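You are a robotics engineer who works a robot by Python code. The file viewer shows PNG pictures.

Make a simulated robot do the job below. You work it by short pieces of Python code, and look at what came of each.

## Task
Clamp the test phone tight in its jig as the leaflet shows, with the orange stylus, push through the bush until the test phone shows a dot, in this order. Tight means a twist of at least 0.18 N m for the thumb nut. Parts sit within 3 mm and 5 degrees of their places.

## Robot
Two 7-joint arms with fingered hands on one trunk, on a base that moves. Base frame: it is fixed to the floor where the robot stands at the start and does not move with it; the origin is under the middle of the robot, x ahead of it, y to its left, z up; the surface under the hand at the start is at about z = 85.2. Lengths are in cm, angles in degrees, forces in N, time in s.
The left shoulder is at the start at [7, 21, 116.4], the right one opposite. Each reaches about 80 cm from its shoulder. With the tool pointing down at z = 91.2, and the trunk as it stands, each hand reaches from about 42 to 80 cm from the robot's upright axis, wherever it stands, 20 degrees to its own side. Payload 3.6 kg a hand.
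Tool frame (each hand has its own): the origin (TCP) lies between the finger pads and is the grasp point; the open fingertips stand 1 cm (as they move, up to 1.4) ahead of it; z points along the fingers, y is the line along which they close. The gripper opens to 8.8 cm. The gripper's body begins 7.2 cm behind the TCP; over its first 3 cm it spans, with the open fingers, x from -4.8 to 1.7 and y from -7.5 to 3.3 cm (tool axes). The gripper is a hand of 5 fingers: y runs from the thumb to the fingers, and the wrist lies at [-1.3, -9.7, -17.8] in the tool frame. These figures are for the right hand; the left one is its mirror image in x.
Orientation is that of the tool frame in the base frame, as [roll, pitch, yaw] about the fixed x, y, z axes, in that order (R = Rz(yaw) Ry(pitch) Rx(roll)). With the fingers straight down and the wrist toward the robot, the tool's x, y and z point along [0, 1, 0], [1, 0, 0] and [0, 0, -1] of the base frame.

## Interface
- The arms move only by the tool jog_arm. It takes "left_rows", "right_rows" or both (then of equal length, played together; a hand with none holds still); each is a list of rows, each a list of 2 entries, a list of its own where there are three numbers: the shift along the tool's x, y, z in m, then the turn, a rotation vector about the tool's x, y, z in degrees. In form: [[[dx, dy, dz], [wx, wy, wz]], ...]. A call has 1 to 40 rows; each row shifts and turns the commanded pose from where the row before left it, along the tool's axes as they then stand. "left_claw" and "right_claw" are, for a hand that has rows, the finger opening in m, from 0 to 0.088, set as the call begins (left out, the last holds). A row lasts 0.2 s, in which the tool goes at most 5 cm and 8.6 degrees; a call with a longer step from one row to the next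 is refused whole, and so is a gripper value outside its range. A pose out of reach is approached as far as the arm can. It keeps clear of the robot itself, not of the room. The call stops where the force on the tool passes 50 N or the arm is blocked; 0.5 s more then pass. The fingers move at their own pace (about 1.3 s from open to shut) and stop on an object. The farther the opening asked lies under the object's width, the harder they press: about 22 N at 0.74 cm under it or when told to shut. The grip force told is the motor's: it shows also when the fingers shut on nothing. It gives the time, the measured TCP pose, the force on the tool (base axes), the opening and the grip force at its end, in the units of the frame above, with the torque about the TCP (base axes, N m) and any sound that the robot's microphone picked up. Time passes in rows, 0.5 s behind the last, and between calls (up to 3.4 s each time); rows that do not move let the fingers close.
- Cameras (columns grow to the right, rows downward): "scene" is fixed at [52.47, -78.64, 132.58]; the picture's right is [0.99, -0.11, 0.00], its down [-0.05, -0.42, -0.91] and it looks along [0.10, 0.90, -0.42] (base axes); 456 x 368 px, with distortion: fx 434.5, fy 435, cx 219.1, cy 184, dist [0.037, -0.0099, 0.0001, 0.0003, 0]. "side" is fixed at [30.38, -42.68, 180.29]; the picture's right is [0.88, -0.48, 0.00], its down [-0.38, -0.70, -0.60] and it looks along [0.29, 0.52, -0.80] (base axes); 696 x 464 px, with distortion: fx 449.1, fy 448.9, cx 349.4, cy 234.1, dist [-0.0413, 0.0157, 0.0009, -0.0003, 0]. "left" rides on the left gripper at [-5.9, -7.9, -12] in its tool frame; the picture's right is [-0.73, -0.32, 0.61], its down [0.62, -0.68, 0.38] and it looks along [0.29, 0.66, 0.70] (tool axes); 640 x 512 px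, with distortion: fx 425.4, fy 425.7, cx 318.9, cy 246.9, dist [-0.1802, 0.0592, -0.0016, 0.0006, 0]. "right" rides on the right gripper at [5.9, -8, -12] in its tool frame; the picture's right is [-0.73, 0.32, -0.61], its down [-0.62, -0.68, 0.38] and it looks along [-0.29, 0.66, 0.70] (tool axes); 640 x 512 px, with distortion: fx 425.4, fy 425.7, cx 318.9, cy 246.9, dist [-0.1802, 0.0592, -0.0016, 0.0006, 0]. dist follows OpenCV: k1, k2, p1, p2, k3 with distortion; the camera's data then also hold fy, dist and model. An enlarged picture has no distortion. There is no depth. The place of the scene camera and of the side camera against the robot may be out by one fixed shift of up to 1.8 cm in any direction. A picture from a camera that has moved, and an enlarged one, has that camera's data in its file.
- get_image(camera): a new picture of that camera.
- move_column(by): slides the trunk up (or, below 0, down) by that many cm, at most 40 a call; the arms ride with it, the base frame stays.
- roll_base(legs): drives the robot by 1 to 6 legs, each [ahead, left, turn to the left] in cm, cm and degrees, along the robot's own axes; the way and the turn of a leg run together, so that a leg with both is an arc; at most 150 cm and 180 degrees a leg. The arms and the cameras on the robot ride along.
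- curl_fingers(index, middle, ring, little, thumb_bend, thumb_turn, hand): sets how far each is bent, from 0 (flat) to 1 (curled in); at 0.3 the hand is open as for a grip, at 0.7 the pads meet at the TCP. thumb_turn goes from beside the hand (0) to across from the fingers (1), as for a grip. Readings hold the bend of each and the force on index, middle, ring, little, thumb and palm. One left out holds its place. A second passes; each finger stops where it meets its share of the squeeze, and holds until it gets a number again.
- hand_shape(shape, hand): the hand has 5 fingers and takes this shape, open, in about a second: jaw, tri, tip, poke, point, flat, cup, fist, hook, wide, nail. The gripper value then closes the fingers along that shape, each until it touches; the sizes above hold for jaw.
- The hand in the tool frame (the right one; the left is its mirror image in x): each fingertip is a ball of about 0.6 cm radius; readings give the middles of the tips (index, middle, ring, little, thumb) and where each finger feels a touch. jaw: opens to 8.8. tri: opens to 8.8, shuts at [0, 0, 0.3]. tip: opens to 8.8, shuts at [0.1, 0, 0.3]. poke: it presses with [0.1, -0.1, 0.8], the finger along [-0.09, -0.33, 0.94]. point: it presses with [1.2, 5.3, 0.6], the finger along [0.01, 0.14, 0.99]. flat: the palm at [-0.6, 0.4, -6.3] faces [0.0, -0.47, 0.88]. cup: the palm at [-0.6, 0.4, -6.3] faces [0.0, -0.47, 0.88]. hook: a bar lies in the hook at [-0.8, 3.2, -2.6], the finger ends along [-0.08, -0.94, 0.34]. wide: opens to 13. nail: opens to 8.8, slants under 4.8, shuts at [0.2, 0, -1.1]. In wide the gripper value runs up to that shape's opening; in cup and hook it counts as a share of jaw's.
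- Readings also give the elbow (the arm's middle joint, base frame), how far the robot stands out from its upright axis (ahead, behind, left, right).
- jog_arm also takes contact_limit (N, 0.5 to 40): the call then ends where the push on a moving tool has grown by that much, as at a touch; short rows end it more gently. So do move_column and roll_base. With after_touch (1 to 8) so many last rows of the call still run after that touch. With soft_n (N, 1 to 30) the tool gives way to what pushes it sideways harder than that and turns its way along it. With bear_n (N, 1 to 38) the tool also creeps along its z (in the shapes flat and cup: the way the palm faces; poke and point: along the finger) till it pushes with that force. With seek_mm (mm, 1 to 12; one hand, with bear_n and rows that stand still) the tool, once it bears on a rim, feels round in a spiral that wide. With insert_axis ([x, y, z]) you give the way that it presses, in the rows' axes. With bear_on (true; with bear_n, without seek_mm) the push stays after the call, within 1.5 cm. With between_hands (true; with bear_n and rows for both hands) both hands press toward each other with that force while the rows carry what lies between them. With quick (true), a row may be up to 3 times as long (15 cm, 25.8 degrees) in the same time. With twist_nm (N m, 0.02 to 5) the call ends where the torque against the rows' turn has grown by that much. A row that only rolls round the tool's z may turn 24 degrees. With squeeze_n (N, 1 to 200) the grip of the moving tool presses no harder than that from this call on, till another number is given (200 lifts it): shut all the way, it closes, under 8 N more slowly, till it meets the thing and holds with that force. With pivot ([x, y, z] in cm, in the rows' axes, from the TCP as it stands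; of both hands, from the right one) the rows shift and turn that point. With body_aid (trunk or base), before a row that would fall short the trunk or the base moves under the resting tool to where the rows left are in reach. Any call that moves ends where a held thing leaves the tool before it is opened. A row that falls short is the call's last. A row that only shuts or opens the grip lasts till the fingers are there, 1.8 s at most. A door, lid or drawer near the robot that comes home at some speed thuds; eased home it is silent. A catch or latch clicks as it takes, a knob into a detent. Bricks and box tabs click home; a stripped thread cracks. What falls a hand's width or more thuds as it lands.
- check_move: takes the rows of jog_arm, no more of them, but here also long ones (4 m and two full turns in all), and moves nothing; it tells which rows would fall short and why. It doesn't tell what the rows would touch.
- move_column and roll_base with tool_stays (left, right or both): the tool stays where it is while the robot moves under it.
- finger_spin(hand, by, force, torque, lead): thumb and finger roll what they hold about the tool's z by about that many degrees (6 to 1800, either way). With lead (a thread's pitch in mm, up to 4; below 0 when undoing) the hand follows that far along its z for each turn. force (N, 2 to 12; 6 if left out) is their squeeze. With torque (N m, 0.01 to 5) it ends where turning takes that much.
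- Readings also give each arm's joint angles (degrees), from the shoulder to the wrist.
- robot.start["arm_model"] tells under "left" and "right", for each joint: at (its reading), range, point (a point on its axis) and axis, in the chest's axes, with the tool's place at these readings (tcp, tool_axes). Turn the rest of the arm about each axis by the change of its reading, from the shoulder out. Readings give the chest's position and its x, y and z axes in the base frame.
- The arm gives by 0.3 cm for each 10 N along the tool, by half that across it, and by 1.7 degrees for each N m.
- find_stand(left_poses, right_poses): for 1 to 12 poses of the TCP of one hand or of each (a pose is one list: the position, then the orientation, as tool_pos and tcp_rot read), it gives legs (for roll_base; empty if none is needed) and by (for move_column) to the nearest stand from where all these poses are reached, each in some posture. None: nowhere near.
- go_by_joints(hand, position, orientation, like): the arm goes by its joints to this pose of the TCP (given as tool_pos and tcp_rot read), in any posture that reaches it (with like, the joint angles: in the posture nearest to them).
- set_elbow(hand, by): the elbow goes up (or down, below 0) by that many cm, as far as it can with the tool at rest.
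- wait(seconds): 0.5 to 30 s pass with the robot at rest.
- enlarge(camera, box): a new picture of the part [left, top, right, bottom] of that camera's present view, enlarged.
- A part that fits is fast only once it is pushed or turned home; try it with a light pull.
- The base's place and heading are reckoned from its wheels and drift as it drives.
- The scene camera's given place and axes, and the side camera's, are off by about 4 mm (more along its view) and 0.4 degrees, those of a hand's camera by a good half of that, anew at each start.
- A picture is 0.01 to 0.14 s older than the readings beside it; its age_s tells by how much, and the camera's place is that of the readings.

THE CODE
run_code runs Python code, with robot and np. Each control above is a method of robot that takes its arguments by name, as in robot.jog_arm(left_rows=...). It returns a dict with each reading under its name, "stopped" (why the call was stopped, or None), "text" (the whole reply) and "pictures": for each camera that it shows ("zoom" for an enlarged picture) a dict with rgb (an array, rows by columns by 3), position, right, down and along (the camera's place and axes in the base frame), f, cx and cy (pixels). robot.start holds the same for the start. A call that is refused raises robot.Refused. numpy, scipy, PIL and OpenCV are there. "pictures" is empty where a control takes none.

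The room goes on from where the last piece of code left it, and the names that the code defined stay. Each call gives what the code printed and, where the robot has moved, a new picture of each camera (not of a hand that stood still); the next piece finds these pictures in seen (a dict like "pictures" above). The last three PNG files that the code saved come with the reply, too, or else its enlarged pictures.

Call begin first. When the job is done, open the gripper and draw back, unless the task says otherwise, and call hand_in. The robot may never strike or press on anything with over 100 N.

Request:
begin()

```text
The code runs in /workdir/runs/start0.
time: 0.0
left_tool_pos: [44.16, 36.05, 115.84]
left_tcp_rot: [-179.8, 0.1, 90.0]
left_contact_force: [-0.1, 0.2, 0.2]
left_moment: [0.01, -0.02, 0.01]
left_opening: 8.78
left_gripper_force: 0.0
left_shape: jaw
left_bend: [0.3, 0.3, 0.3, 0.3, 0.3, 0.97]
left_finger forces: [0.0, 0.0, 0.0, 0.0, 0.0, 0.0]
left_fingertips: [[-0.5, 4.9, 0.16], [0.98, 4.95, 0.27], [2.3, 5.01, 0.06], [3.58, 4.81, -1.63], [-0.03, -4.98, 0.09]]
left_joint angles: [6.6, 108.5, 16.0, 117.5, 97.5, -69.0, 33.6]
left_elbow: [8.54, 49.63, 127.43]
right_tool_pos: [54.85, -10.94, 119.52]
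right_tcp_rot: [-179.9, 0.1, 89.9]
right_contact_force: [-1.1, 0.0, -0.4]
right_moment: [-0.02, 0.04, 0.01]
right_opening: 8.74
right_gripper_force: 0.0
right_shape: jaw
right_bend: [0.3, 0.3, 0.3, 0.3, 0.3, 0.97]
right_finger forces: [0.1, 0.1, 0.0, 0.0, 0.1, 0.0]
right_fingertips: [[0.61, 4.91, 0.2], [-0.91, 4.96, 0.34], [-2.27, 5.0, 0.06], [-3.55, 4.79, -1.6], [-0.08, -5.0, 0.06]]
right_joint angles: [125.2, 35.0, -98.3, 96.5, 87.4, -80.9, 61.9]
right_elbow: [29.0, -36.43, 131.45]
trunk travel left (down, up): [-70.0, 24.0]
robot x, y, heading: [0.09, 0.02, -0.1]
stands out: [61.2, 26.7, 57.4, 43.0]
chest position: [0.15, 0.08, 116.39]
chest axes: [[1.0, 0.0, -0.0023], [0.0, 1.0, -0.0009], [0.0023, 0.0009, 1.0]]
at 0 s; pictures: scene, right, left, side
```

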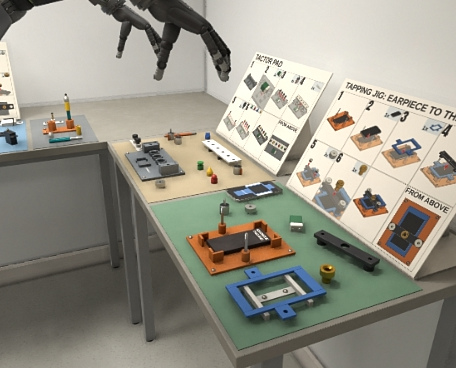

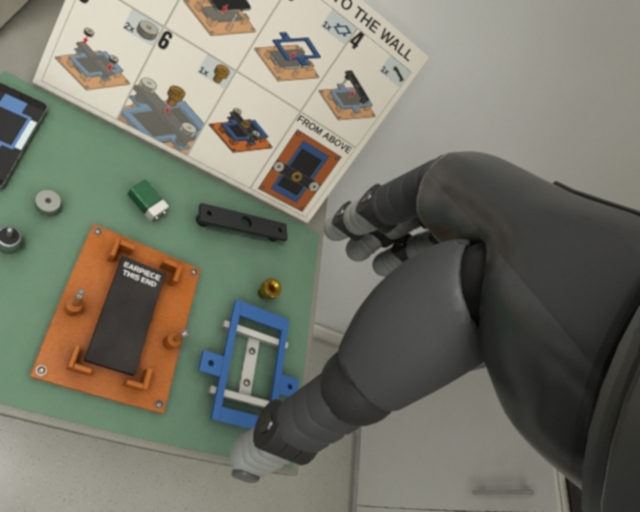

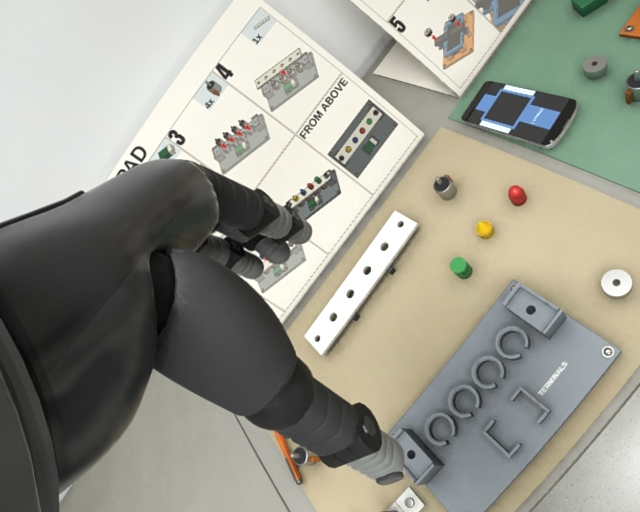

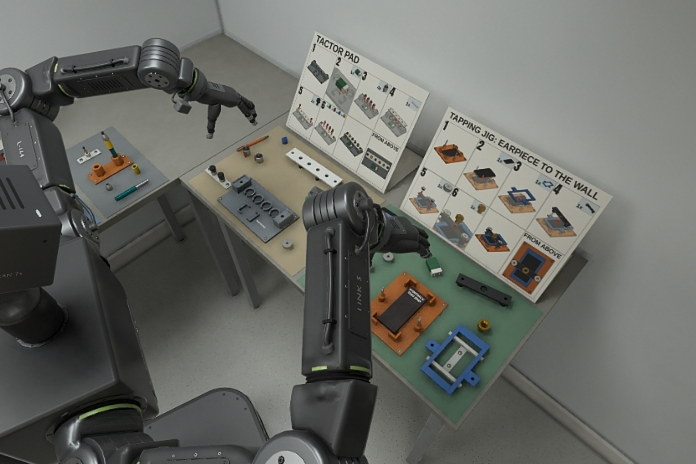

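```python
from PIL import Image
import cv2
def save(rgb,name): Image.fromarray(np.asarray(rgb).astype(np.uint8)).save(name)
r=robot.enlarge(camera="side",box=[400,100,620,310]); save(r['pictures']['zoom']['rgb'],'a.png'); print(r['text'])
r=robot.enlarge(camera="scene",box=[280,70,456,280]); save(r['pictures']['zoom']['rgb'],'b.png')
r=robot.enlarge(camera="right",box=[30,0,430,230]); save(r['pictures']['zoom']['rgb'],'c.png')
print({k:(v if k!='rgb' else v.shape) for k,v in r['pictures']['zoom'].items()})
print(robot.start.keys())
print(robot.start['arm_model'])
```

```text
2.15 times; it has an f, cx and cy of its own
{'position': array([ 47.  ,  -4.95, 131.69]), 'right': array([ 0.3231, -0.725 ,  0.6082]), 'down': array([-0.6813, -0.6242, -0.3821]), 'along': array([ 0.6567, -0.2909, -0.6958]), 'f': 607.1, 'cx': 469.8, 'cy': 442.0, 'age_s': 0.04, 'rgb': (512, 640, 3)}
dict_keys(['stopped', 'text', 'time', 'left_tool_pos', 'left_tcp_rot', 'left_contact_force', 'left_moment', 'left_opening', 'left_gripper_force', 'left_shape', 'left_bend', 'left_finger forces', 'left_fingertips', 'left_joint angles', 'left_elbow', 'right_tool_pos', 'right_tcp_rot', 'right_contact_force', 'right_moment', 'right_opening', 'right_gripper_force', 'right_shape', 'right_bend', 'right_finger forces', 'right_fingertips', 'right_joint angles', 'right_elbow', 'trunk travel left (down, up)', 'robot x, y, heading', 'stands out', 'chest position', 'chest axes', 'pictures', 'arm_model'])
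{'left': {'at': [6.58, 108.55, 16.03, 117.53, 97.54, -68.97, 33.57], 'range': [[-66.0, 170.0], [-23.0, 147.0], [-147.0, 147.0], [2.0, 144.0], [-164.0, 164.0], [-81.0, 81.0], [-172.0, 172.0]], 'point': [[6.73, 14.14, 0.04], [6.73, 20.93, 0.05], [6.39, 29.65, 2.96], [8.28, 49.75, 10.85], [17.23, 47.26, 13.88], [33.79, 37.04, 17.51], [37.12, 37.04, 13.13]], 'axis': [[0.0, -1.0, -0.0009], [0.9932, -0.0001, 0.1168], [0.0372, -0.9478, -0.3168], [0.3806, 0.3065, -0.8725], [-0.8365, 0.5163, -0.1836], [-0.4407, -0.833, -0.3345], [-0.6042, -0.0004, 0.7969]], 'slides': [False, False, False, False, False, False, False], 'tcp': [43.53, 35.79, -0.24], 'tool_axes': [[0.0001, 1.0, 0.0005], [1.0, -0.0001, 0.0029], [0.0029, 0.0005, -1.0]]}, 'right': {'at': [125.21, 35.02, -98.32, 96.51, 87.39, -80.89, 61.85], 'range': [[-66.0, 170.0], [-23.0, 147.0], [-147.0, 147.0], [2.0, 144.0], [-164.0, 164.0], [-81.0, 81.0], [-172.0, 172.0]], 'point': [[6.73, -14.34, 0.02], [6.73, -21.13, 0.01], [12.88, -26.41, 4.37], [28.82, -36.39, 15.14], [35.29, -29.67, 18.04], [44.55, -12.44, 21.13], [47.88, -12.44, 16.75]], 'axis': [[0.0, -1.0, -0.0009], [0.5784, 0.0007, -0.8157], [0.6681, -0.5742, 0.4732], [-0.5046, 0.1178, 0.8553], [0.4676, 0.87, 0.1561], [0.702, -0.4729, 0.5326], [0.6045, 0.0, -0.7966]], 'slides': [False, False, False, False, False, False, False], 'tcp': [54.3, -11.18, 3.38], 'tool_axes': [[0.001, 1.0, 0.0008], [1.0, -0.001, 0.0033], [0.0033, 0.0008, -1.0]]}}
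at 0 s; pictures: a.png, b.png, c.png
```

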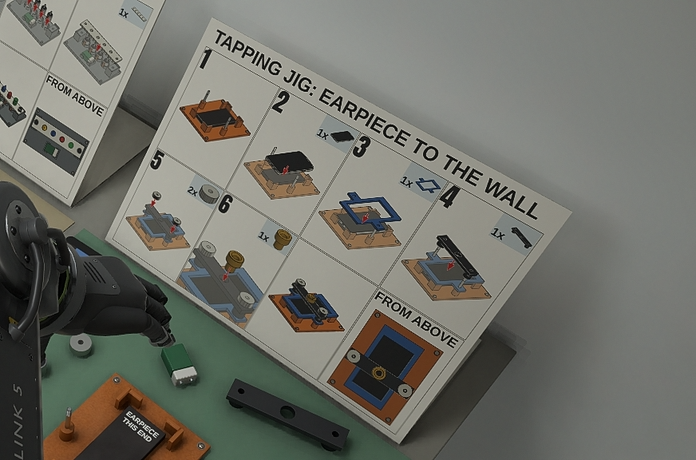

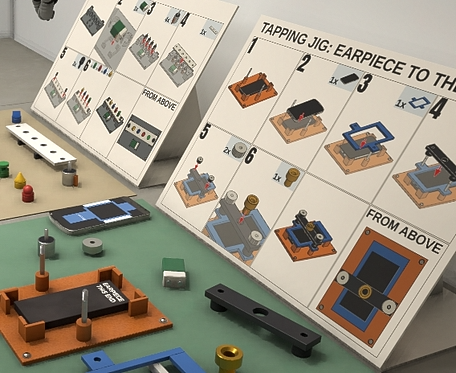

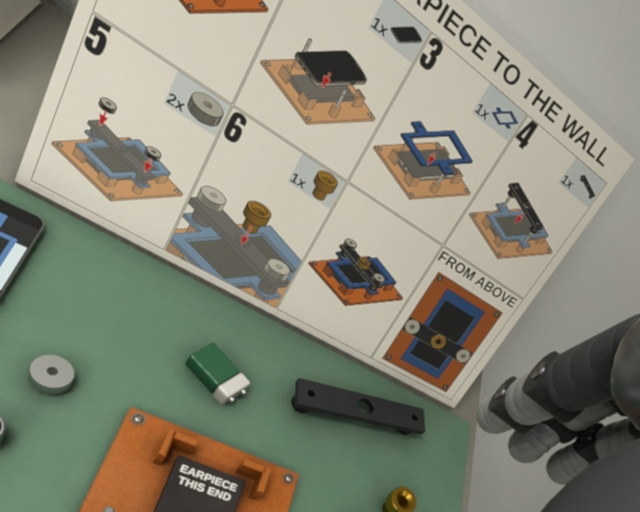

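```python
def zoom(cam,box,name=None):
    r=robot.enlarge(camera=cam,box=box); p=r['pictures']['zoom']
    if name: save(p['rgb'],name)
    return p
zoom("side",[432,128,522,198],'a.png')
zoom("side",[490,165,590,235],'b.png')
zoom("side",[402,168,512,258],'c.png')
```

```text
at 0 s; pictures: a.png, b.png, c.png
```

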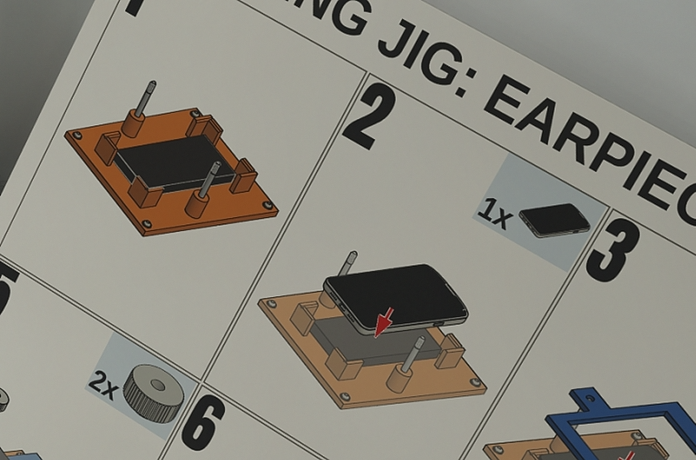

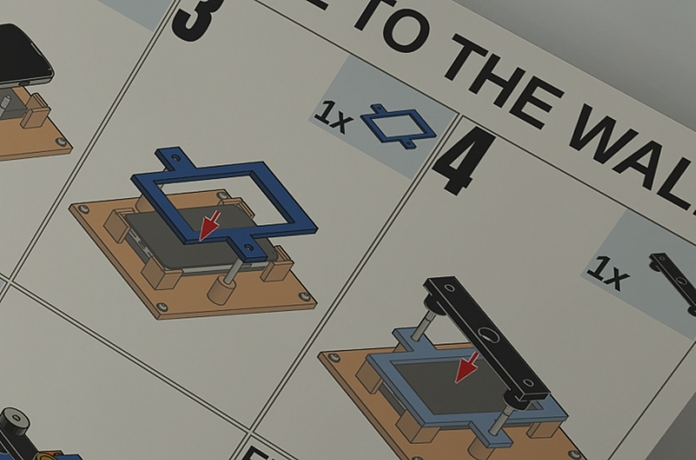

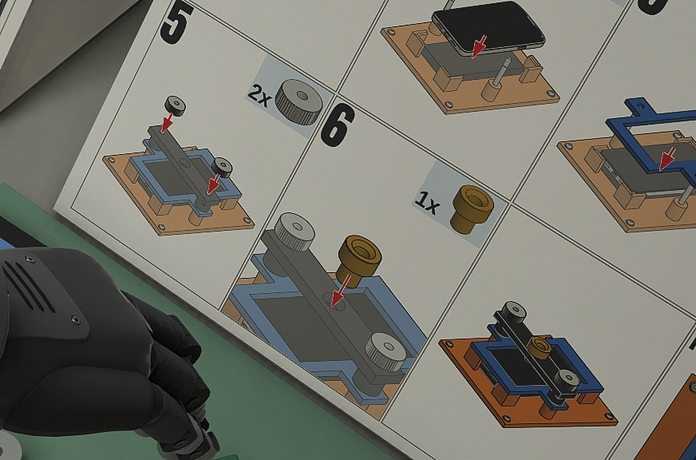

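```python
zoom("side",[470,215,570,305],'a.png')
zoom("scene",[180,170,400,340],'b.png')
zoom("right",[0,170,330,440],'c.png')
```

```text
at 0 s; pictures: a.png, b.png, c.png
```

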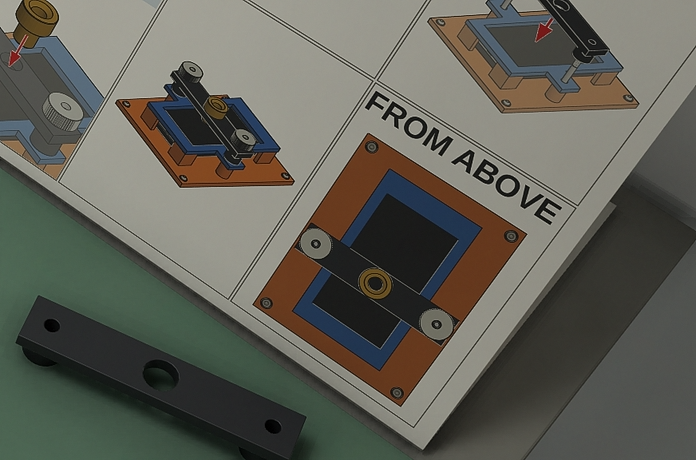

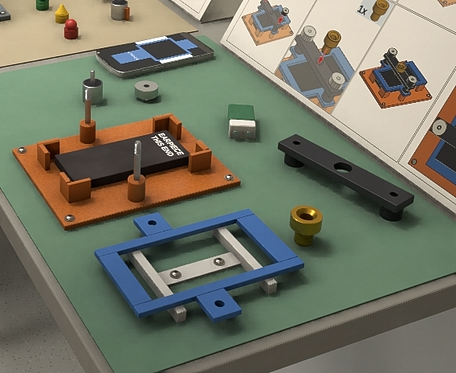

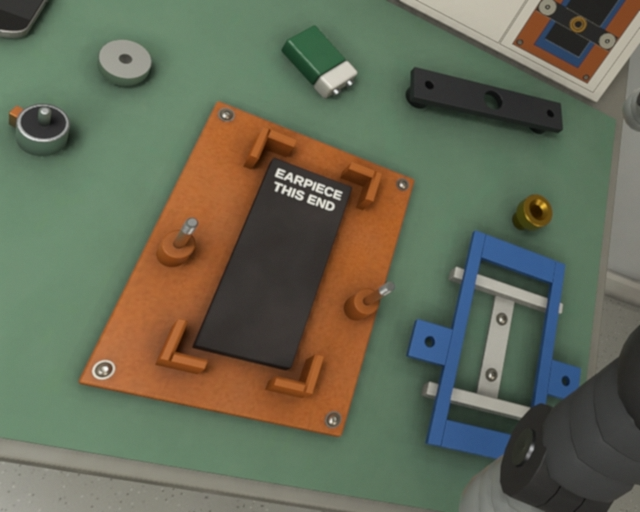

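```python
zoom("side",[190,110,400,280],'a.png')
zoom("left",[440,20,640,180],'b.png')
zoom("scene",[100,110,300,230],'c.png')
```

```text
at 0 s; pictures: a.png, b.png, c.png
```

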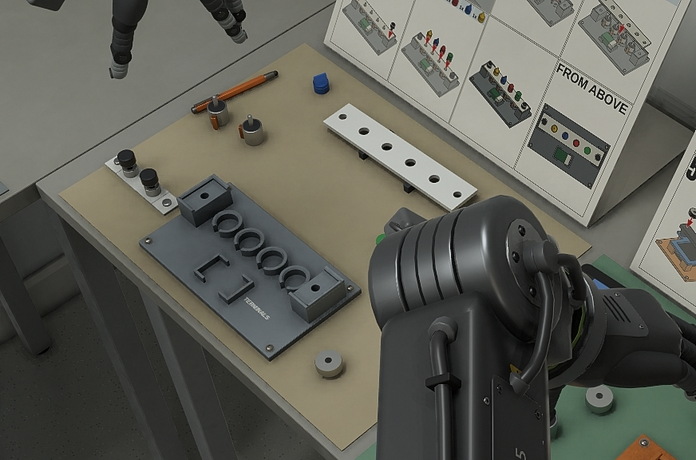

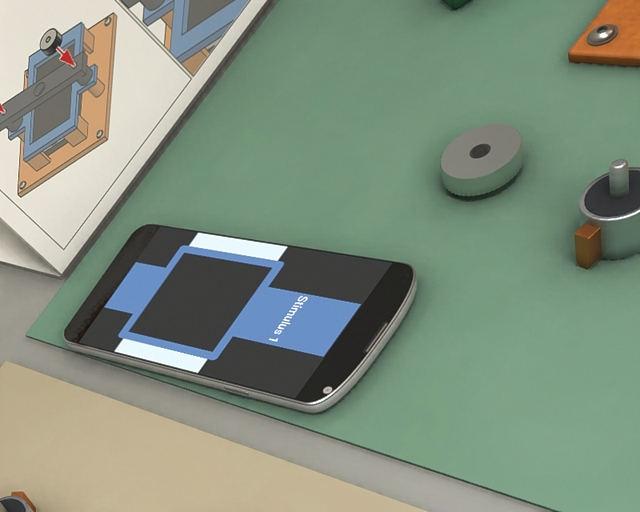

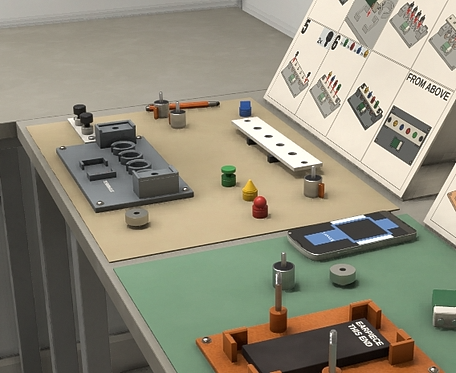

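```python
zoom("side",[280,25,440,200],'a.png')
zoom("side",[50,110,190,220],'b.png')
zoom("side",[215,120,295,180],'c.png')
```

```text
at 0 s; pictures: a.png, b.png, c.png
```

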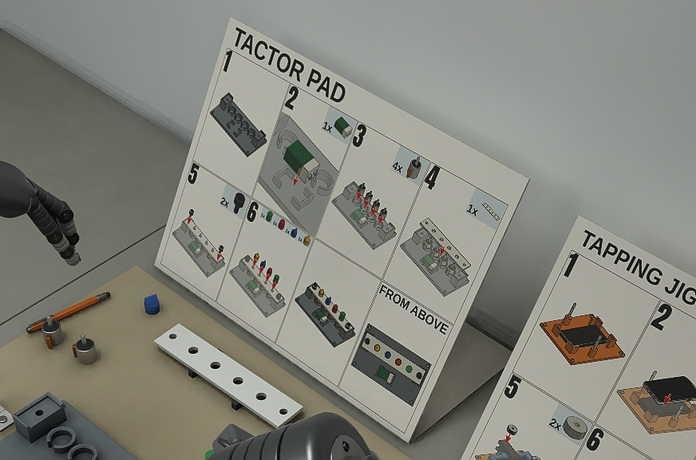

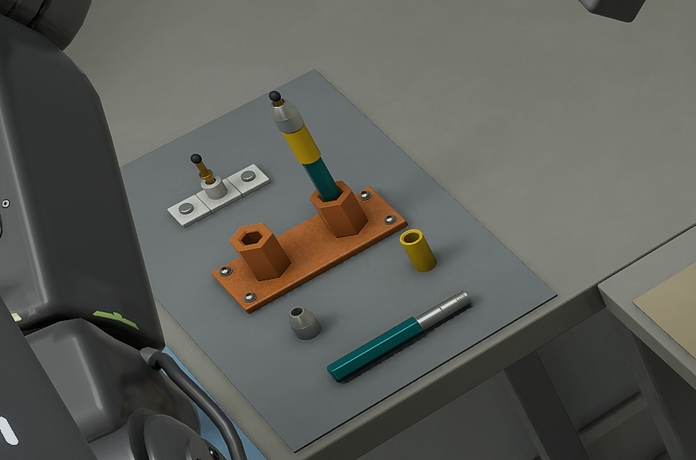

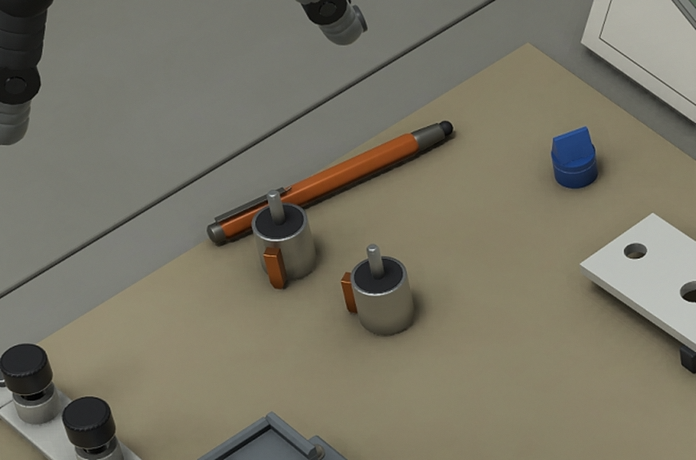

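```python
from scipy.spatial.transform import Rotation as Rot
np.set_printoptions(precision=2,suppress=True,linewidth=160)
P0=robot.start['pictures']
for k,p in P0.items(): print(k,{a:(b if a!='rgb' else b.shape) for a,b in p.items()})
DIST={'scene':[0.037,-0.0099,0.0001,0.0003,0],'side':[-0.0413,0.0157,0.0009,-0.0003,0],'left':[-0.1802,0.0592,-0.0016,0.0006,0],'right':[-0.1802,0.0592,-0.0016,0.0006,0]}
def KD(p):
    K=np.array([[p['f'],0,p['cx']],[0,p.get('fy',p['f']),p['cy']],[0,0,1.]])
    D=np.array(p.get('dist',[0,0,0,0,0]),float)
    return K,D
def CR(p): return np.array([p['right'],p['down'],p['along']],float)
def ray(p,uv):
    K,D=KD(p)
    n=cv2.undistortPointsIter(np.array([[uv]],float),K,D,None,None,(cv2.TERM_CRITERIA_COUNT|cv2.TERM_CRITERIA_EPS,50,1e-9))[0,0]
    d=CR(p).T@np.array([n[0],n[1],1]); return np.array(p['position'],float),d/np.linalg.norm(d)
def onz(p,uv,z):
    o,d=ray(p,uv); return o+d*(z-o[2])/d[2]
def proj(p,X):
    X=np.atleast_2d(np.array(X,float)); K,D=KD(p)
    c=(X-np.array(p['position']))@CR(p).T
    x=c[:,0]/c[:,2]; y=c[:,1]/c[:,2]; r2=x*x+y*y
    k1,k2,p1,p2,k3=D
    s=1+k1*r2+k2*r2*r2+k3*r2**3
    xd=x*s+2*p1*x*y+p2*(r2+2*x*x); yd=y*s+p1*(r2+2*y*y)+2*p2*x*y
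    uv=np.stack([K[0,0]*xd+K[0,2],K[1,1]*yd+K[1,2]],1)
    uv[(c[:,2]<=0)|(r2>2.0)]=-1e4
    return uv
def tri(obs):
    A=np.zeros((3,3)); b=np.zeros(3); rs=[]
    for p,uv in obs:
        o,d=ray(p,uv); M=np.eye(3)-np.outer(d,d); A+=M; b+=M@o; rs.append((o,M))
    X=np.linalg.solve(A,b)
    return X,np.array([np.linalg.norm(M@(X-o)) for o,M in rs])
def ortho(p,x0,x1,y0,y1,z,s=20,grid=5,name=None):
    # up = +x, left = +y
    H=int((x1-x0)*s); W=int((y1-y0)*s)
    xs=x1-(np.arange(H)+0.5)/s; ys=y1-(np.arange(W)+0.5)/s
    X,Y=np.meshgrid(xs,ys,indexing='ij')
    uv=proj(p,np.stack([X.ravel(),Y.ravel(),np.full(X.size,z)],1)).astype(np.float32)
    im=cv2.remap(np.ascontiguousarray(p['rgb']).astype(np.uint8),uv[:,0].reshape(H,W),uv[:,1].reshape(H,W),cv2.INTER_CUBIC)
    if grid:
        ov=im.copy()
        for x in np.arange(np.ceil(x0/grid)*grid,x1,grid):
            v=int(round((x1-x)*s-0.5)); cv2.line(ov,(0,v),(W,v),(255,255,0),1); cv2.putText(im,'%g'%x,(2,v-2),0,0.4,(255,255,0),1); cv2.putText(ov,'%g'%x,(2,v-2),0,0.4,(255,255,0),1)
        for y in np.arange(np.ceil(y0/grid)*grid,y1,grid):
            u=int(round((y1-y)*s-0.5)); cv2.line(ov,(u,0),(u,H),(255,255,0),1); cv2.putText(im,'%g'%y,(u+2,12),0,0.4,(255,255,0),1); cv2.putText(ov,'%g'%y,(u+2,12),0,0.4,(255,255,0),1)
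        im=cv2.addWeighted(im,0.65,ov,0.35,0)
    if name: save(im,name)
    return im
ortho(P0['right'],40,85,-45,15,85.2,s=16,name='a.png')
ortho(P0['left'],40,85,-5,55,85.2,s=16,name='b.png')
ortho(P0['side'],35,85,-45,60,85.2,s=10,name='c.png');
```

```text
scene {'position': array([ 52.47, -78.64, 132.58]), 'right': array([ 0.99, -0.11,  0.  ]), 'down': array([-0.05, -0.42, -0.91]), 'along': array([ 0.1 ,  0.9 , -0.42]), 'f': 434.5, 'cx': 219.1, 'cy': 184.0, 'fy': 435.0, 'dist': array([ 0.04, -0.01,  0.  ,  0.  ,  0.  ]), 'model': 'radial', 'age_s': 0.053, 'rgb': (368, 456, 3)}
right {'position': array([ 47.  ,  -4.95, 131.69]), 'right': array([ 0.32, -0.72,  0.61]), 'down': array([-0.68, -0.62, -0.38]), 'along': array([ 0.66, -0.29, -0.7 ]), 'f': 425.4, 'cx': 318.9, 'cy': 246.9, 'fy': 425.7, 'dist': array([-0.18,  0.06, -0.  ,  0.  ,  0.  ]), 'model': 'radial', 'age_s': 0.04, 'rgb': (512, 640, 3)}
left {'position': array([ 36.21,  30.24, 128.13]), 'right': array([-0.32, -0.73, -0.61]), 'down': array([-0.68,  0.62, -0.38]), 'along': array([ 0.66,  0.29, -0.7 ]), 'f': 425.4, 'cx': 318.9, 'cy': 246.9, 'fy': 425.7, 'dist': array([-0.18,  0.06, -0.  ,  0.  ,  0.  ]), 'model': 'radial', 'age_s': 0.035, 'rgb': (512, 640, 3)}
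side {'position': array([ 30.38, -42.68, 180.29]), 'right': array([ 0.88, -0.48,  0.  ]), 'down': array([-0.38, -0.7 , -0.6 ]), 'along': array([ 0.29,  0.52, -0.8 ]), 'f': 449.1, 'cx': 349.4, 'cy': 234.1, 'fy': 448.9, 'dist': array([-0.04,  0.02,  0.  , -0.  ,  0.  ]), 'model': 'radial', 'age_s': 0.036, 'rgb': (464, 696, 3)}
at 0 s; pictures: a.png, b.png, c.png
```

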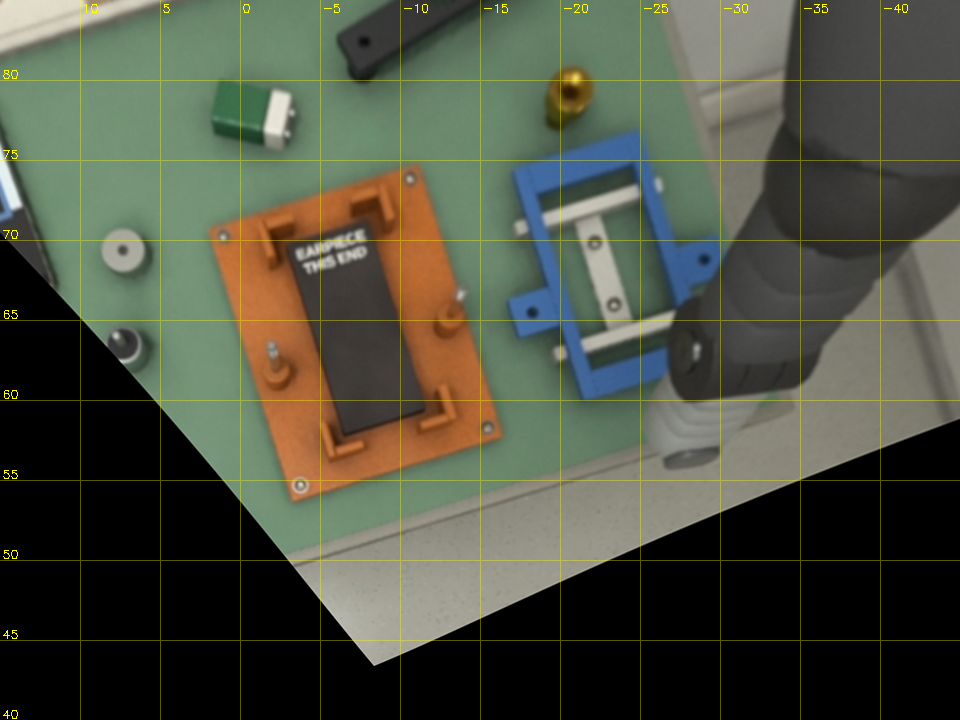

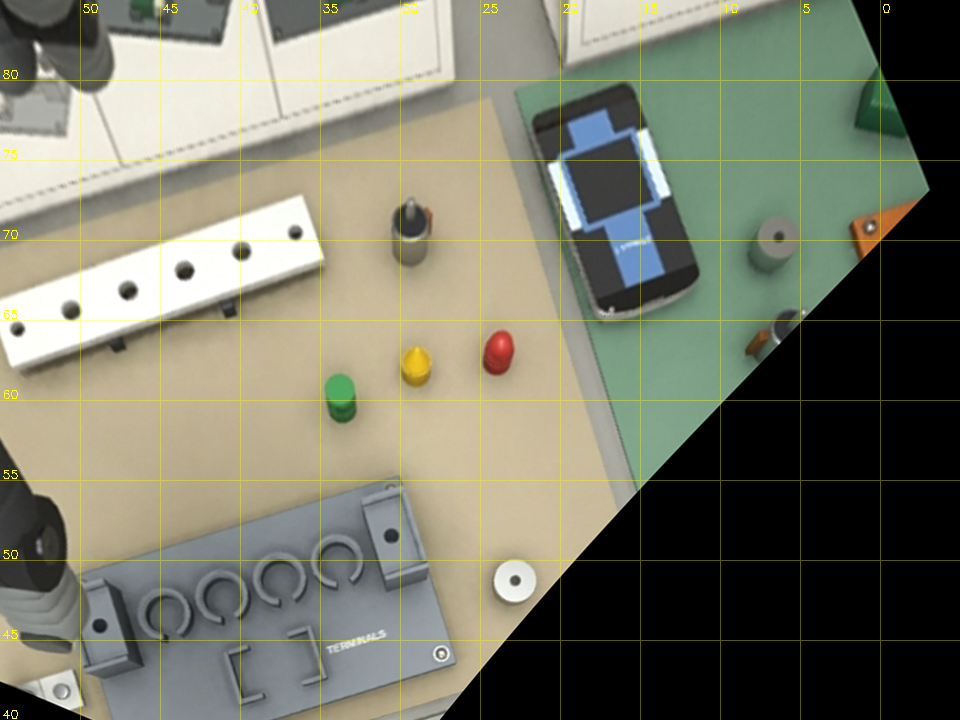

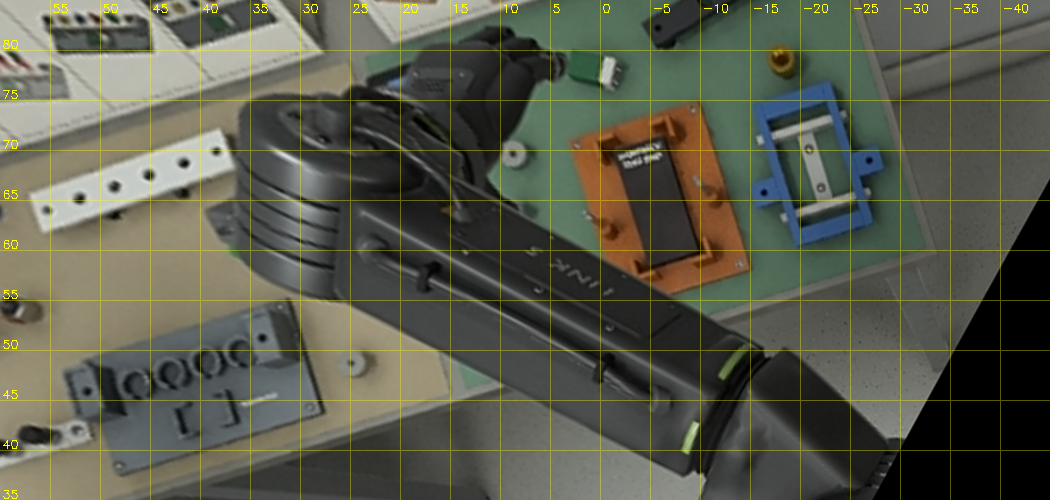

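```python
from scipy.optimize import least_squares
AM=robot.start['arm_model']
def fk(hand,q,full=False):
    m=AM[hand]; R=np.eye(3); t=np.zeros(3); pts=[]
    for i in range(7):
        a=np.array(m['axis'][i]); a=a/np.linalg.norm(a); p=np.array(m['point'][i])
        pts.append(R@p+t)
        Ri=Rot.from_rotvec(a*np.radians(q[i]-m['at'][i])).as_matrix()
        t=t+R@(p-Ri@p); R=R@Ri
    T=R@np.array(m['tcp'])+t; Rt=R@np.array(m['tool_axes']).T
    return (T,Rt,np.array(pts)) if full else (T,Rt)
def Rdown(yaw):
    # tool z down, tool y pointing at heading yaw
    c,s=np.cos(np.radians(yaw)),np.sin(np.radians(yaw))
    y=np.array([c,s,0]); z=np.array([0,0,-1.]); return np.stack([np.cross(y,z),y,z],1)
def rpy(R): return Rot.from_matrix(R).as_euler('xyz',degrees=True)
def Rof(e): return Rot.from_euler('xyz',e,degrees=True).as_matrix()
def fkj(hand,q):
    m=AM[hand]; R=np.eye(3); t=np.zeros(3); P=[];A=[]
    for i in range(7):
        a=np.array(m['axis'][i]); a=a/np.linalg.norm(a); p=np.array(m['point'][i])
        P.append(R@p+t); A.append(R@a)
        th=np.radians(q[i]-m['at'][i]); Kx=np.array([[0,-a[2],a[1]],[a[2],0,-a[0]],[-a[1],a[0],0]])
        Ri=np.eye(3)+np.sin(th)*Kx+(1-np.cos(th))*Kx@Kx
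        t=t+R@(p-Ri@p); R=R@Ri
    T=R@np.array(m['tcp'])+t; Rt=R@np.array(m['tool_axes']).T
    P=np.array(P);A=np.array(A)
    return T,Rt,np.vstack([np.cross(A,T-P).T,20*A.T])*np.pi/180,P
def ik(hand,p,R,q0,margin=3,it=80):
    rg=np.array(AM[hand]['range']); lo=rg[:,0]+margin; hi=rg[:,1]-margin
    q=np.clip(np.array(q0,float),lo,hi)
    for k in range(it):
        T,Rt,J,P=fkj(hand,q)
        e=np.r_[p-T,20*Rot.from_matrix(R@Rt.T).as_rotvec()]
        if np.linalg.norm(e)<0.03: break
        free=np.ones(7,bool)
        for _ in range(3):
            Jf=J*free; dq=Jf.T@np.linalg.solve(Jf@Jf.T+1e-3*np.eye(6),e)
            bad=((q<=lo+1e-6)&(dq<0))|((q>=hi-1e-6)&(dq>0))
            if not bad.any(): break
            free&=~bad
        dq*=min(1,15/max(1e-9,np.abs(dq).max())); q=np.clip(q+dq,lo,hi)
    return q,np.linalg.norm(e),P
rng=np.random.default_rng(0)
def ik_any(hand,p,R,n=8,margin=3):
    rg=np.array(AM[hand]['range']); best=None
    for k in range(n):
        q0=AM[hand]['at'] if k==0 else rng.uniform(rg[:,0],rg[:,1])
        q,e,P=ik(hand,p,R,q0,margin)
        if e<0.1: return q,e,P
        if best is None or e<best[1]: best=(q,e,P)
    return best
import time
t0=time.time()
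for zc in (-30,-20,-10):
  for x,y in ((45,-20),(55,-20),(65,-20),(45,0),(55,0),(65,0),(55,15)):
    print(zc,x,y,''.join('#' if ik_any('right',np.array([x,y,zc]),Rdown(a),n=4)[1]<0.1 else '.' for a in range(-180,180,15)))
print(time.time()-t0)
```

```text
-30 45 -20 ......##################
-30 55 -20 ......###############...
-30 65 -20 .......###########......
-30 45 0 ......##################
-30 55 0 ........#############...
-30 65 0 .........#########......
-30 55 15 ...........#########....
-20 45 -20 .......###############..
-20 55 -20 .......#############....
-20 65 -20 .......###########......
-20 45 0 .......################.
-20 55 0 ........#############...
-20 65 0 .........#########......
-20 55 15 ...........#########....
-10 45 -20 ........#############...
-10 55 -20 ........############....
-10 65 -20 ........##########......
-10 45 0 .......###############..
-10 55 0 ........############....
-10 65 0 .........#########......
-10 55 15 ...........#########....
79.92475032806396
at 0 s; pictures: none, as the robot has not moved
```

```python
p=P0['side']
for z in (20,30,40): print(z,[onz(p,uv,z) for uv in ((240,392),(268,430),(150,428))])
print('legs',[onz(p,uv,0) for uv in ((256,303),(235,292),(181,238),(412,463))])
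p=P0['scene']
print('legs',[onz(p,uv,0) for uv in ((150,339),(135,322),(115,266))])
print('edge',[onz(P0['side'],uv,85.2) for uv in ((180,180),(455,430),(588,258))])
zoom('side',[0,200,400,464],'a.png')
zoom('left',[465,70,590,160],'b.png')
zoom('right',[190,290,310,430],'c.png')
```

```text
20 [array([20.14, 19.44, 20.  ]), array([23.93,  2.85, 20.  ]), array([-11.27,  22.47,  20.  ])]
30 [array([20.78, 15.56, 30.  ]), array([24.33,  0.01, 30.  ]), array([-8.67, 18.4 , 30.  ])]
40 [array([21.42, 11.69, 40.  ]), array([24.74, -2.83, 40.  ]), array([-6.07, 14.34, 40.  ])]
legs [array([39.33, 61.38,  0.  ]), array([32.95, 71.27,  0.  ]), array([ 19.73, 113.43,   0.  ]), array([ 64.85, -27.33,   0.  ])]
legs [array([39.29, 58.41,  0.  ]), array([32.57, 68.95,  0.  ]), array([ 19.76, 110.91,   0.  ])]
edge [array([30.39, 60.51, 85.2 ]), array([ 59.44, -33.68,  85.2 ]), array([114.44, -16.58,  85.2 ])]
at 0 s; pictures: a.png, b.png, c.png
```

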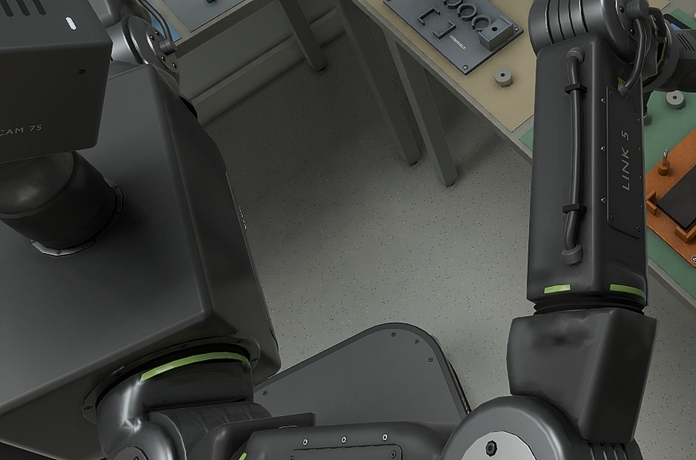

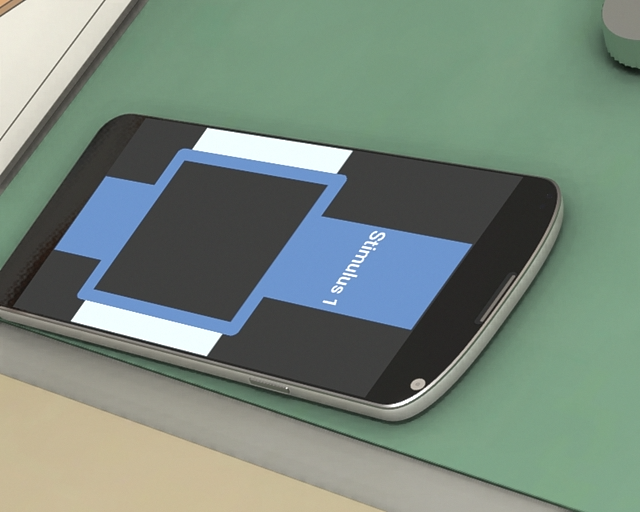

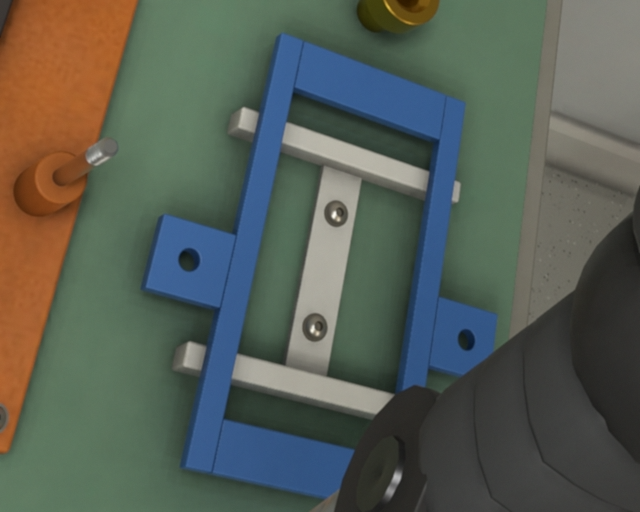

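```python
B=np.array([12,0,116.4])
def scan(hand,pw,rng_=range(-120,150,15),n=3): return ''.join('#' if ik_any(hand,np.array(pw)-B,Rdown(a),n=n)[1]<0.1 else '.' for a in rng_)
print('     ',list(range(-120,150,15)))
for nm,h,pw in (('phoneL','left',[72,16.5,86]),('phoneR','right',[72,16.5,86]),('jig','right',[64,-7,95]),('bar','right',[84,-12,87]),('frame','right',[68,-23,87]),('nut2','left',[48.5,23,86]),('nut2','right',[48.5,23,86])):
    print(nm,h,scan(h,pw))
S={'r':robot.start}
def st(): return S['r']
def pose(h): r=S['r']; return np.array(r[h+'_tool_pos'],float),Rof(r[h+'_tcp_rot'])
def rep(h,r=None,extra=False):
    r=r or S['r']
    print(h,'t',r['time'],'stop',r['stopped'],'pos',r[h+'_tool_pos'],'rot',r[h+'_tcp_rot'],'F',r[h+'_contact_force'],'M',r[h+'_moment'],'open',r[h+'_opening'],'gf',r[h+'_gripper_force'],'ff',r[h+'_finger forces'])
    for l in r['text'].split('\n'):
        if not (l.startswith('left_') or l.startswith('right_') or l.startswith('time') or l.startswith('trunk') or l.startswith('robot x') or l.startswith('stands') or l.startswith('chest')): print('   |',l)
    if extra: print('   q',r[h+'_joint angles'],'elbow',r[h+'_elbow'],'tips',r[h+'_fingertips'])
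def do(fn,**k):
    r=getattr(robot,fn)(**k); S['r']=r; return r
def mkrows(p0,R0,wps,step=3.0,rstep=6.0):
    rows=[]; p=np.array(p0,float); R=R0
    for (p1,R1) in wps:
        p1=np.array(p1,float); rv=Rot.from_matrix(R.T@R1).as_rotvec()
        n=int(max(1,np.ceil(np.linalg.norm(p1-p)/step),np.ceil(np.degrees(np.linalg.norm(rv))/rstep)))
        d=(p1-p)/n; dR=Rot.from_rotvec(rv/n).as_matrix()
        for i in range(n):
            rows.append([(R.T@d/100).tolist(),np.degrees(rv/n).tolist()]); R=R@dR
        p=p1
    return rows
Z=[[0,0,0],[0,0,0]]
def chk(h,wps):
    p0,R0=pose(h); r=robot.check_move(**{h+'_rows':mkrows(p0,R0,wps,step=10,rstep=20)}); print(r['text']); return r
def mv(h,wps,step=3.0,rstep=6.0,claw=None,quiet=False,pad=0,**k):
    p0,R0=pose(h); rows=mkrows(p0,R0,wps,step,rstep)+[Z]*pad
    while rows:
        a={h+'_rows':rows[:40]}; rows=rows[40:]
        if claw is not None: a[h+'_claw']=claw/100
        r=do('jog_arm',**a,**k)
        if r['stopped']: break
    if not quiet:
        rep(h); p,R=pose(h); print('   err',p-np.array(wps[-1][0]),np.degrees(Rot.from_matrix(R@wps[-1][1].T).as_rotvec()))
    return r
def img(c): return robot.get_image(camera=c)['pictures'][c]
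```

```text
      [-120, -105, -90, -75, -60, -45, -30, -15, 0, 15, 30, 45, 60, 75, 90, 105, 120, 135]
phoneL left .#.###...#........
phoneR right ........#####.....
jig right ...###############
bar right ......#####.......
frame right ..##############..
nut2 left #######...........
nut2 right ..........########
at 0 s; pictures: none, as the robot has not moved
```

```python
r=do('roll_base',legs=[[13,0,0]]); print(r['text'])
```

```text
time: 1.8
left_tool_pos: [57.02, 36.23, 115.81]
left_tcp_rot: [-179.7, 0.1, 90.2]
left_contact_force: [0.4, 0.4, 0.1]
left_moment: [0.0, 0.01, 0.0]
left_opening: 8.78
left_gripper_force: 0.0
left_shape: jaw
left_bend: [0.3, 0.3, 0.3, 0.3, 0.3, 0.97]
left_finger forces: [0.0, 0.0, 0.0, 0.0, 0.1, 0.1]
left_fingertips: [[-0.5, 4.9, 0.16], [0.98, 4.95, 0.27], [2.3, 5.01, 0.06], [3.58, 4.81, -1.63], [-0.03, -4.98, 0.09]]
left_joint angles: [6.3, 108.7, 16.1, 117.3, 97.7, -68.9, 33.5]
left_elbow: [21.62, 50.02, 127.57]
right_tool_pos: [67.92, -10.73, 119.43]
right_tcp_rot: [-179.6, 0.1, 90.2]
right_contact_force: [0.0, 0.3, 0.7]
right_moment: [-0.01, 0.01, 0.01]
right_opening: 8.74
right_gripper_force: 0.0
right_shape: jaw
right_bend: [0.3, 0.3, 0.3, 0.3, 0.3, 0.97]
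right_finger forces: [0.0, 0.0, 0.1, 0.1, 0.0, 0.1]
right_fingertips: [[0.61, 4.91, 0.2], [-0.91, 4.96, 0.34], [-2.27, 5.0, 0.06], [-3.55, 4.79, -1.6], [-0.08, -5.0, 0.06]]
right_joint angles: [125.2, 35.0, -98.3, 96.4, 87.4, -80.9, 61.8]
right_elbow: [42.25, -36.33, 131.58]
trunk travel left (down, up): [-70.0, 24.0]
robot x, y, heading: [13.05, 0.11, -0.0]
stands out: [61.4, 26.7, 57.4, 42.9]
chest position: [13.3, 0.09, 116.46]
chest axes: [[1.0, 0.0036, -0.0036], [-0.0036, 1.0, -0.0008], [0.0036, 0.0009, 1.0]]
at 2 s; pictures: scene, right, left, side
```

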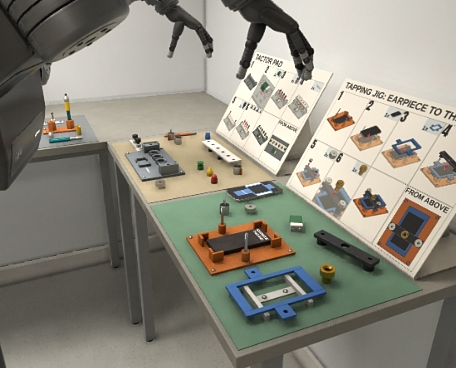

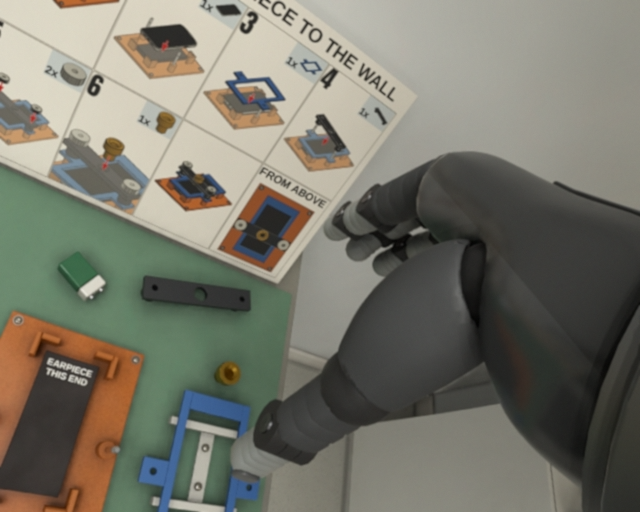

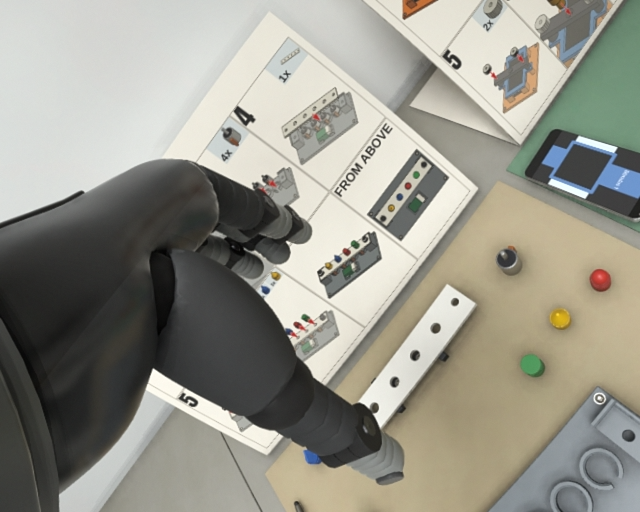

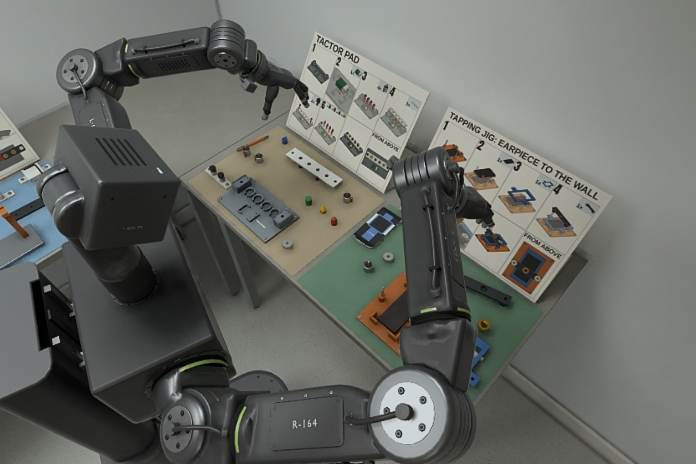

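```python
V={}
chk('right',[([60,-14,104],Rdown(17))])
mv('right',[([60,-14,104],Rdown(17))])
V['r1']=img('right'); rep('right',extra=True)
```

```text
every row is in reach
right fingertips at the last pose, as now bent (base frame): [[64.4, -12.2, 103.9], [64.9, -13.5, 103.8], [65.3, -14.8, 104.1], [65.5, -16.1, 105.7], [55.1, -15.5, 104.0]]
right t 3.9 stop None pos [59.97, -14.08, 104.03] rot [179.6, 0.1, 107.1] F [-0.2, -0.1, 0.1] M [0.0, -0.03, 0.03] open 8.74 gf 0.0 ff [0.1, 0.1, 0.1, 0.0, 0.0, 0.0]
   | right joints allow a turn about the tool's z of: [110.0, -120.0]
   err [-0.03 -0.08  0.03] [ 0.02 -0.41  0.1 ]
right t 3.9 stop None pos [59.97, -14.08, 104.03] rot [179.6, 0.1, 107.1] F [-0.2, -0.1, 0.1] M [0.0, -0.03, 0.03] open 8.74 gf 0.0 ff [0.1, 0.1, 0.1, 0.0, 0.0, 0.0]
   | right joints allow a turn about the tool's z of: [110.0, -120.0]
   q [122.9, 53.7, -115.9, 128.4, 72.0, -59.5, 64.3] elbow [37.8, -44.23, 126.36] tips [[0.61, 4.91, 0.2], [-0.91, 4.96, 0.34], [-2.27, 5.0, 0.06], [-3.55, 4.79, -1.6], [-0.08, -5.0, 0.06]]
at 4 s; pictures: scene, right, side
```

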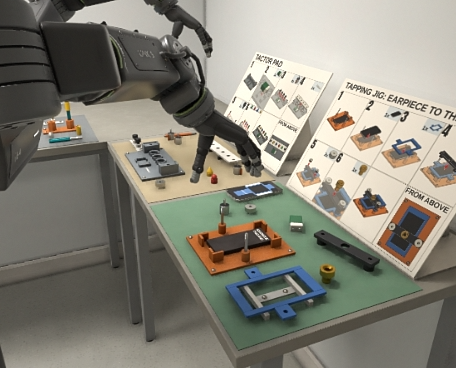

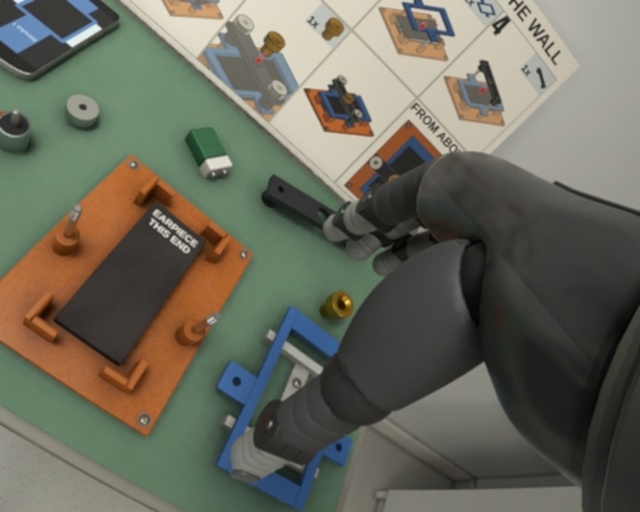

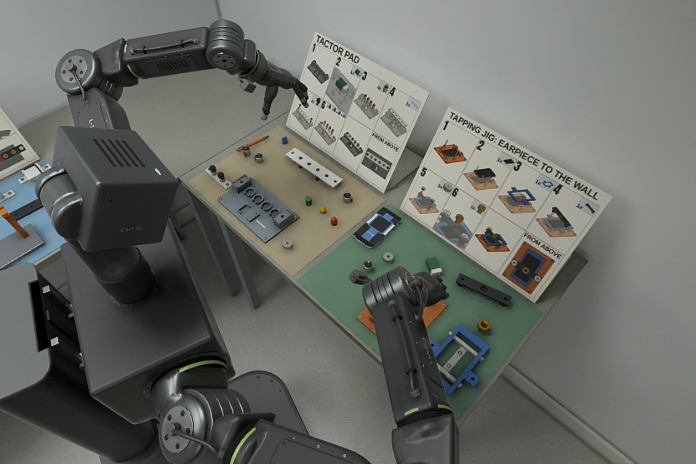

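```python
SZ={'right':(640,512),'left':(640,512),'scene':(456,368),'side':(696,464)}
def hires(cam,box=None,k=4):
    W,H=SZ[cam]; box=box or [0,0,W,H]
    tw,th=W/k,H/k
    nx=int(np.ceil((box[2]-box[0]-tw)/(tw*0.8)))+1; ny=int(np.ceil((box[3]-box[1]-th)/(th*0.8)))+1
    tiles=[]
    for x in np.linspace(box[0],max(box[0],box[2]-tw),max(nx,1)):
        for y in np.linspace(box[1],max(box[1],box[3]-th),max(ny,1)):
            x=min(x,W-tw); y=min(y,H-th)
            tiles.append(zoom(cam,[int(x),int(y),int(x+tw),int(y+th)]))
    f=max(t['f'] for t in tiles)
    xs=[];ys=[]
    for t in tiles:
        h,w=t['rgb'].shape[:2]; xs+=[-t['cx']/t['f'],(w-t['cx'])/t['f']]; ys+=[-t['cy']/t['f'],(h-t['cy'])/t['f']]
    cx=-min(xs)*f; cy=-min(ys)*f; WW=int((max(xs)-min(xs))*f); HH=int((max(ys)-min(ys))*f)
    acc=np.zeros((HH,WW,3),np.float32); ws=np.zeros((HH,WW),np.float32)
    for t in tiles:
        h,w=t['rgb'].shape[:2]; s=f/t['f']
        M=np.array([[s,0,cx-s*t['cx']],[0,s,cy-s*t['cy']]])
        wy=np.minimum(np.arange(h),np.arange(h)[::-1]); wx=np.minimum(np.arange(w),np.arange(w)[::-1])
        wt=(np.minimum.outer(wy,wx).astype(np.float32))**2
        a=cv2.warpAffine(t['rgb'].astype(np.float32),M,(WW,HH),flags=cv2.INTER_CUBIC); b=cv2.warpAffine(wt,M,(WW,HH))
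        acc+=a*b[...,None]; ws+=b
    t=tiles[0]
    return dict(position=t['position'],right=t['right'],down=t['down'],along=t['along'],f=f,cx=cx,cy=cy,rgb=np.clip(acc/np.maximum(ws,1e-6)[...,None],0,255).astype(np.uint8))
t0=time.time(); V['r1']=hires('right',[0,60,400,512],k=3); print(time.time()-t0,V['r1']['rgb'].shape,V['r1']['f'])
save(V['r1']['rgb'],'a.png')
ortho(V['r1'],52,78,-20,6,85.6,s=36,grid=2,name='b.png');
```

```text
11.73430848121643 (1530, 1357, 3) 1242.6
at 4 s; pictures: a.png, b.png
```

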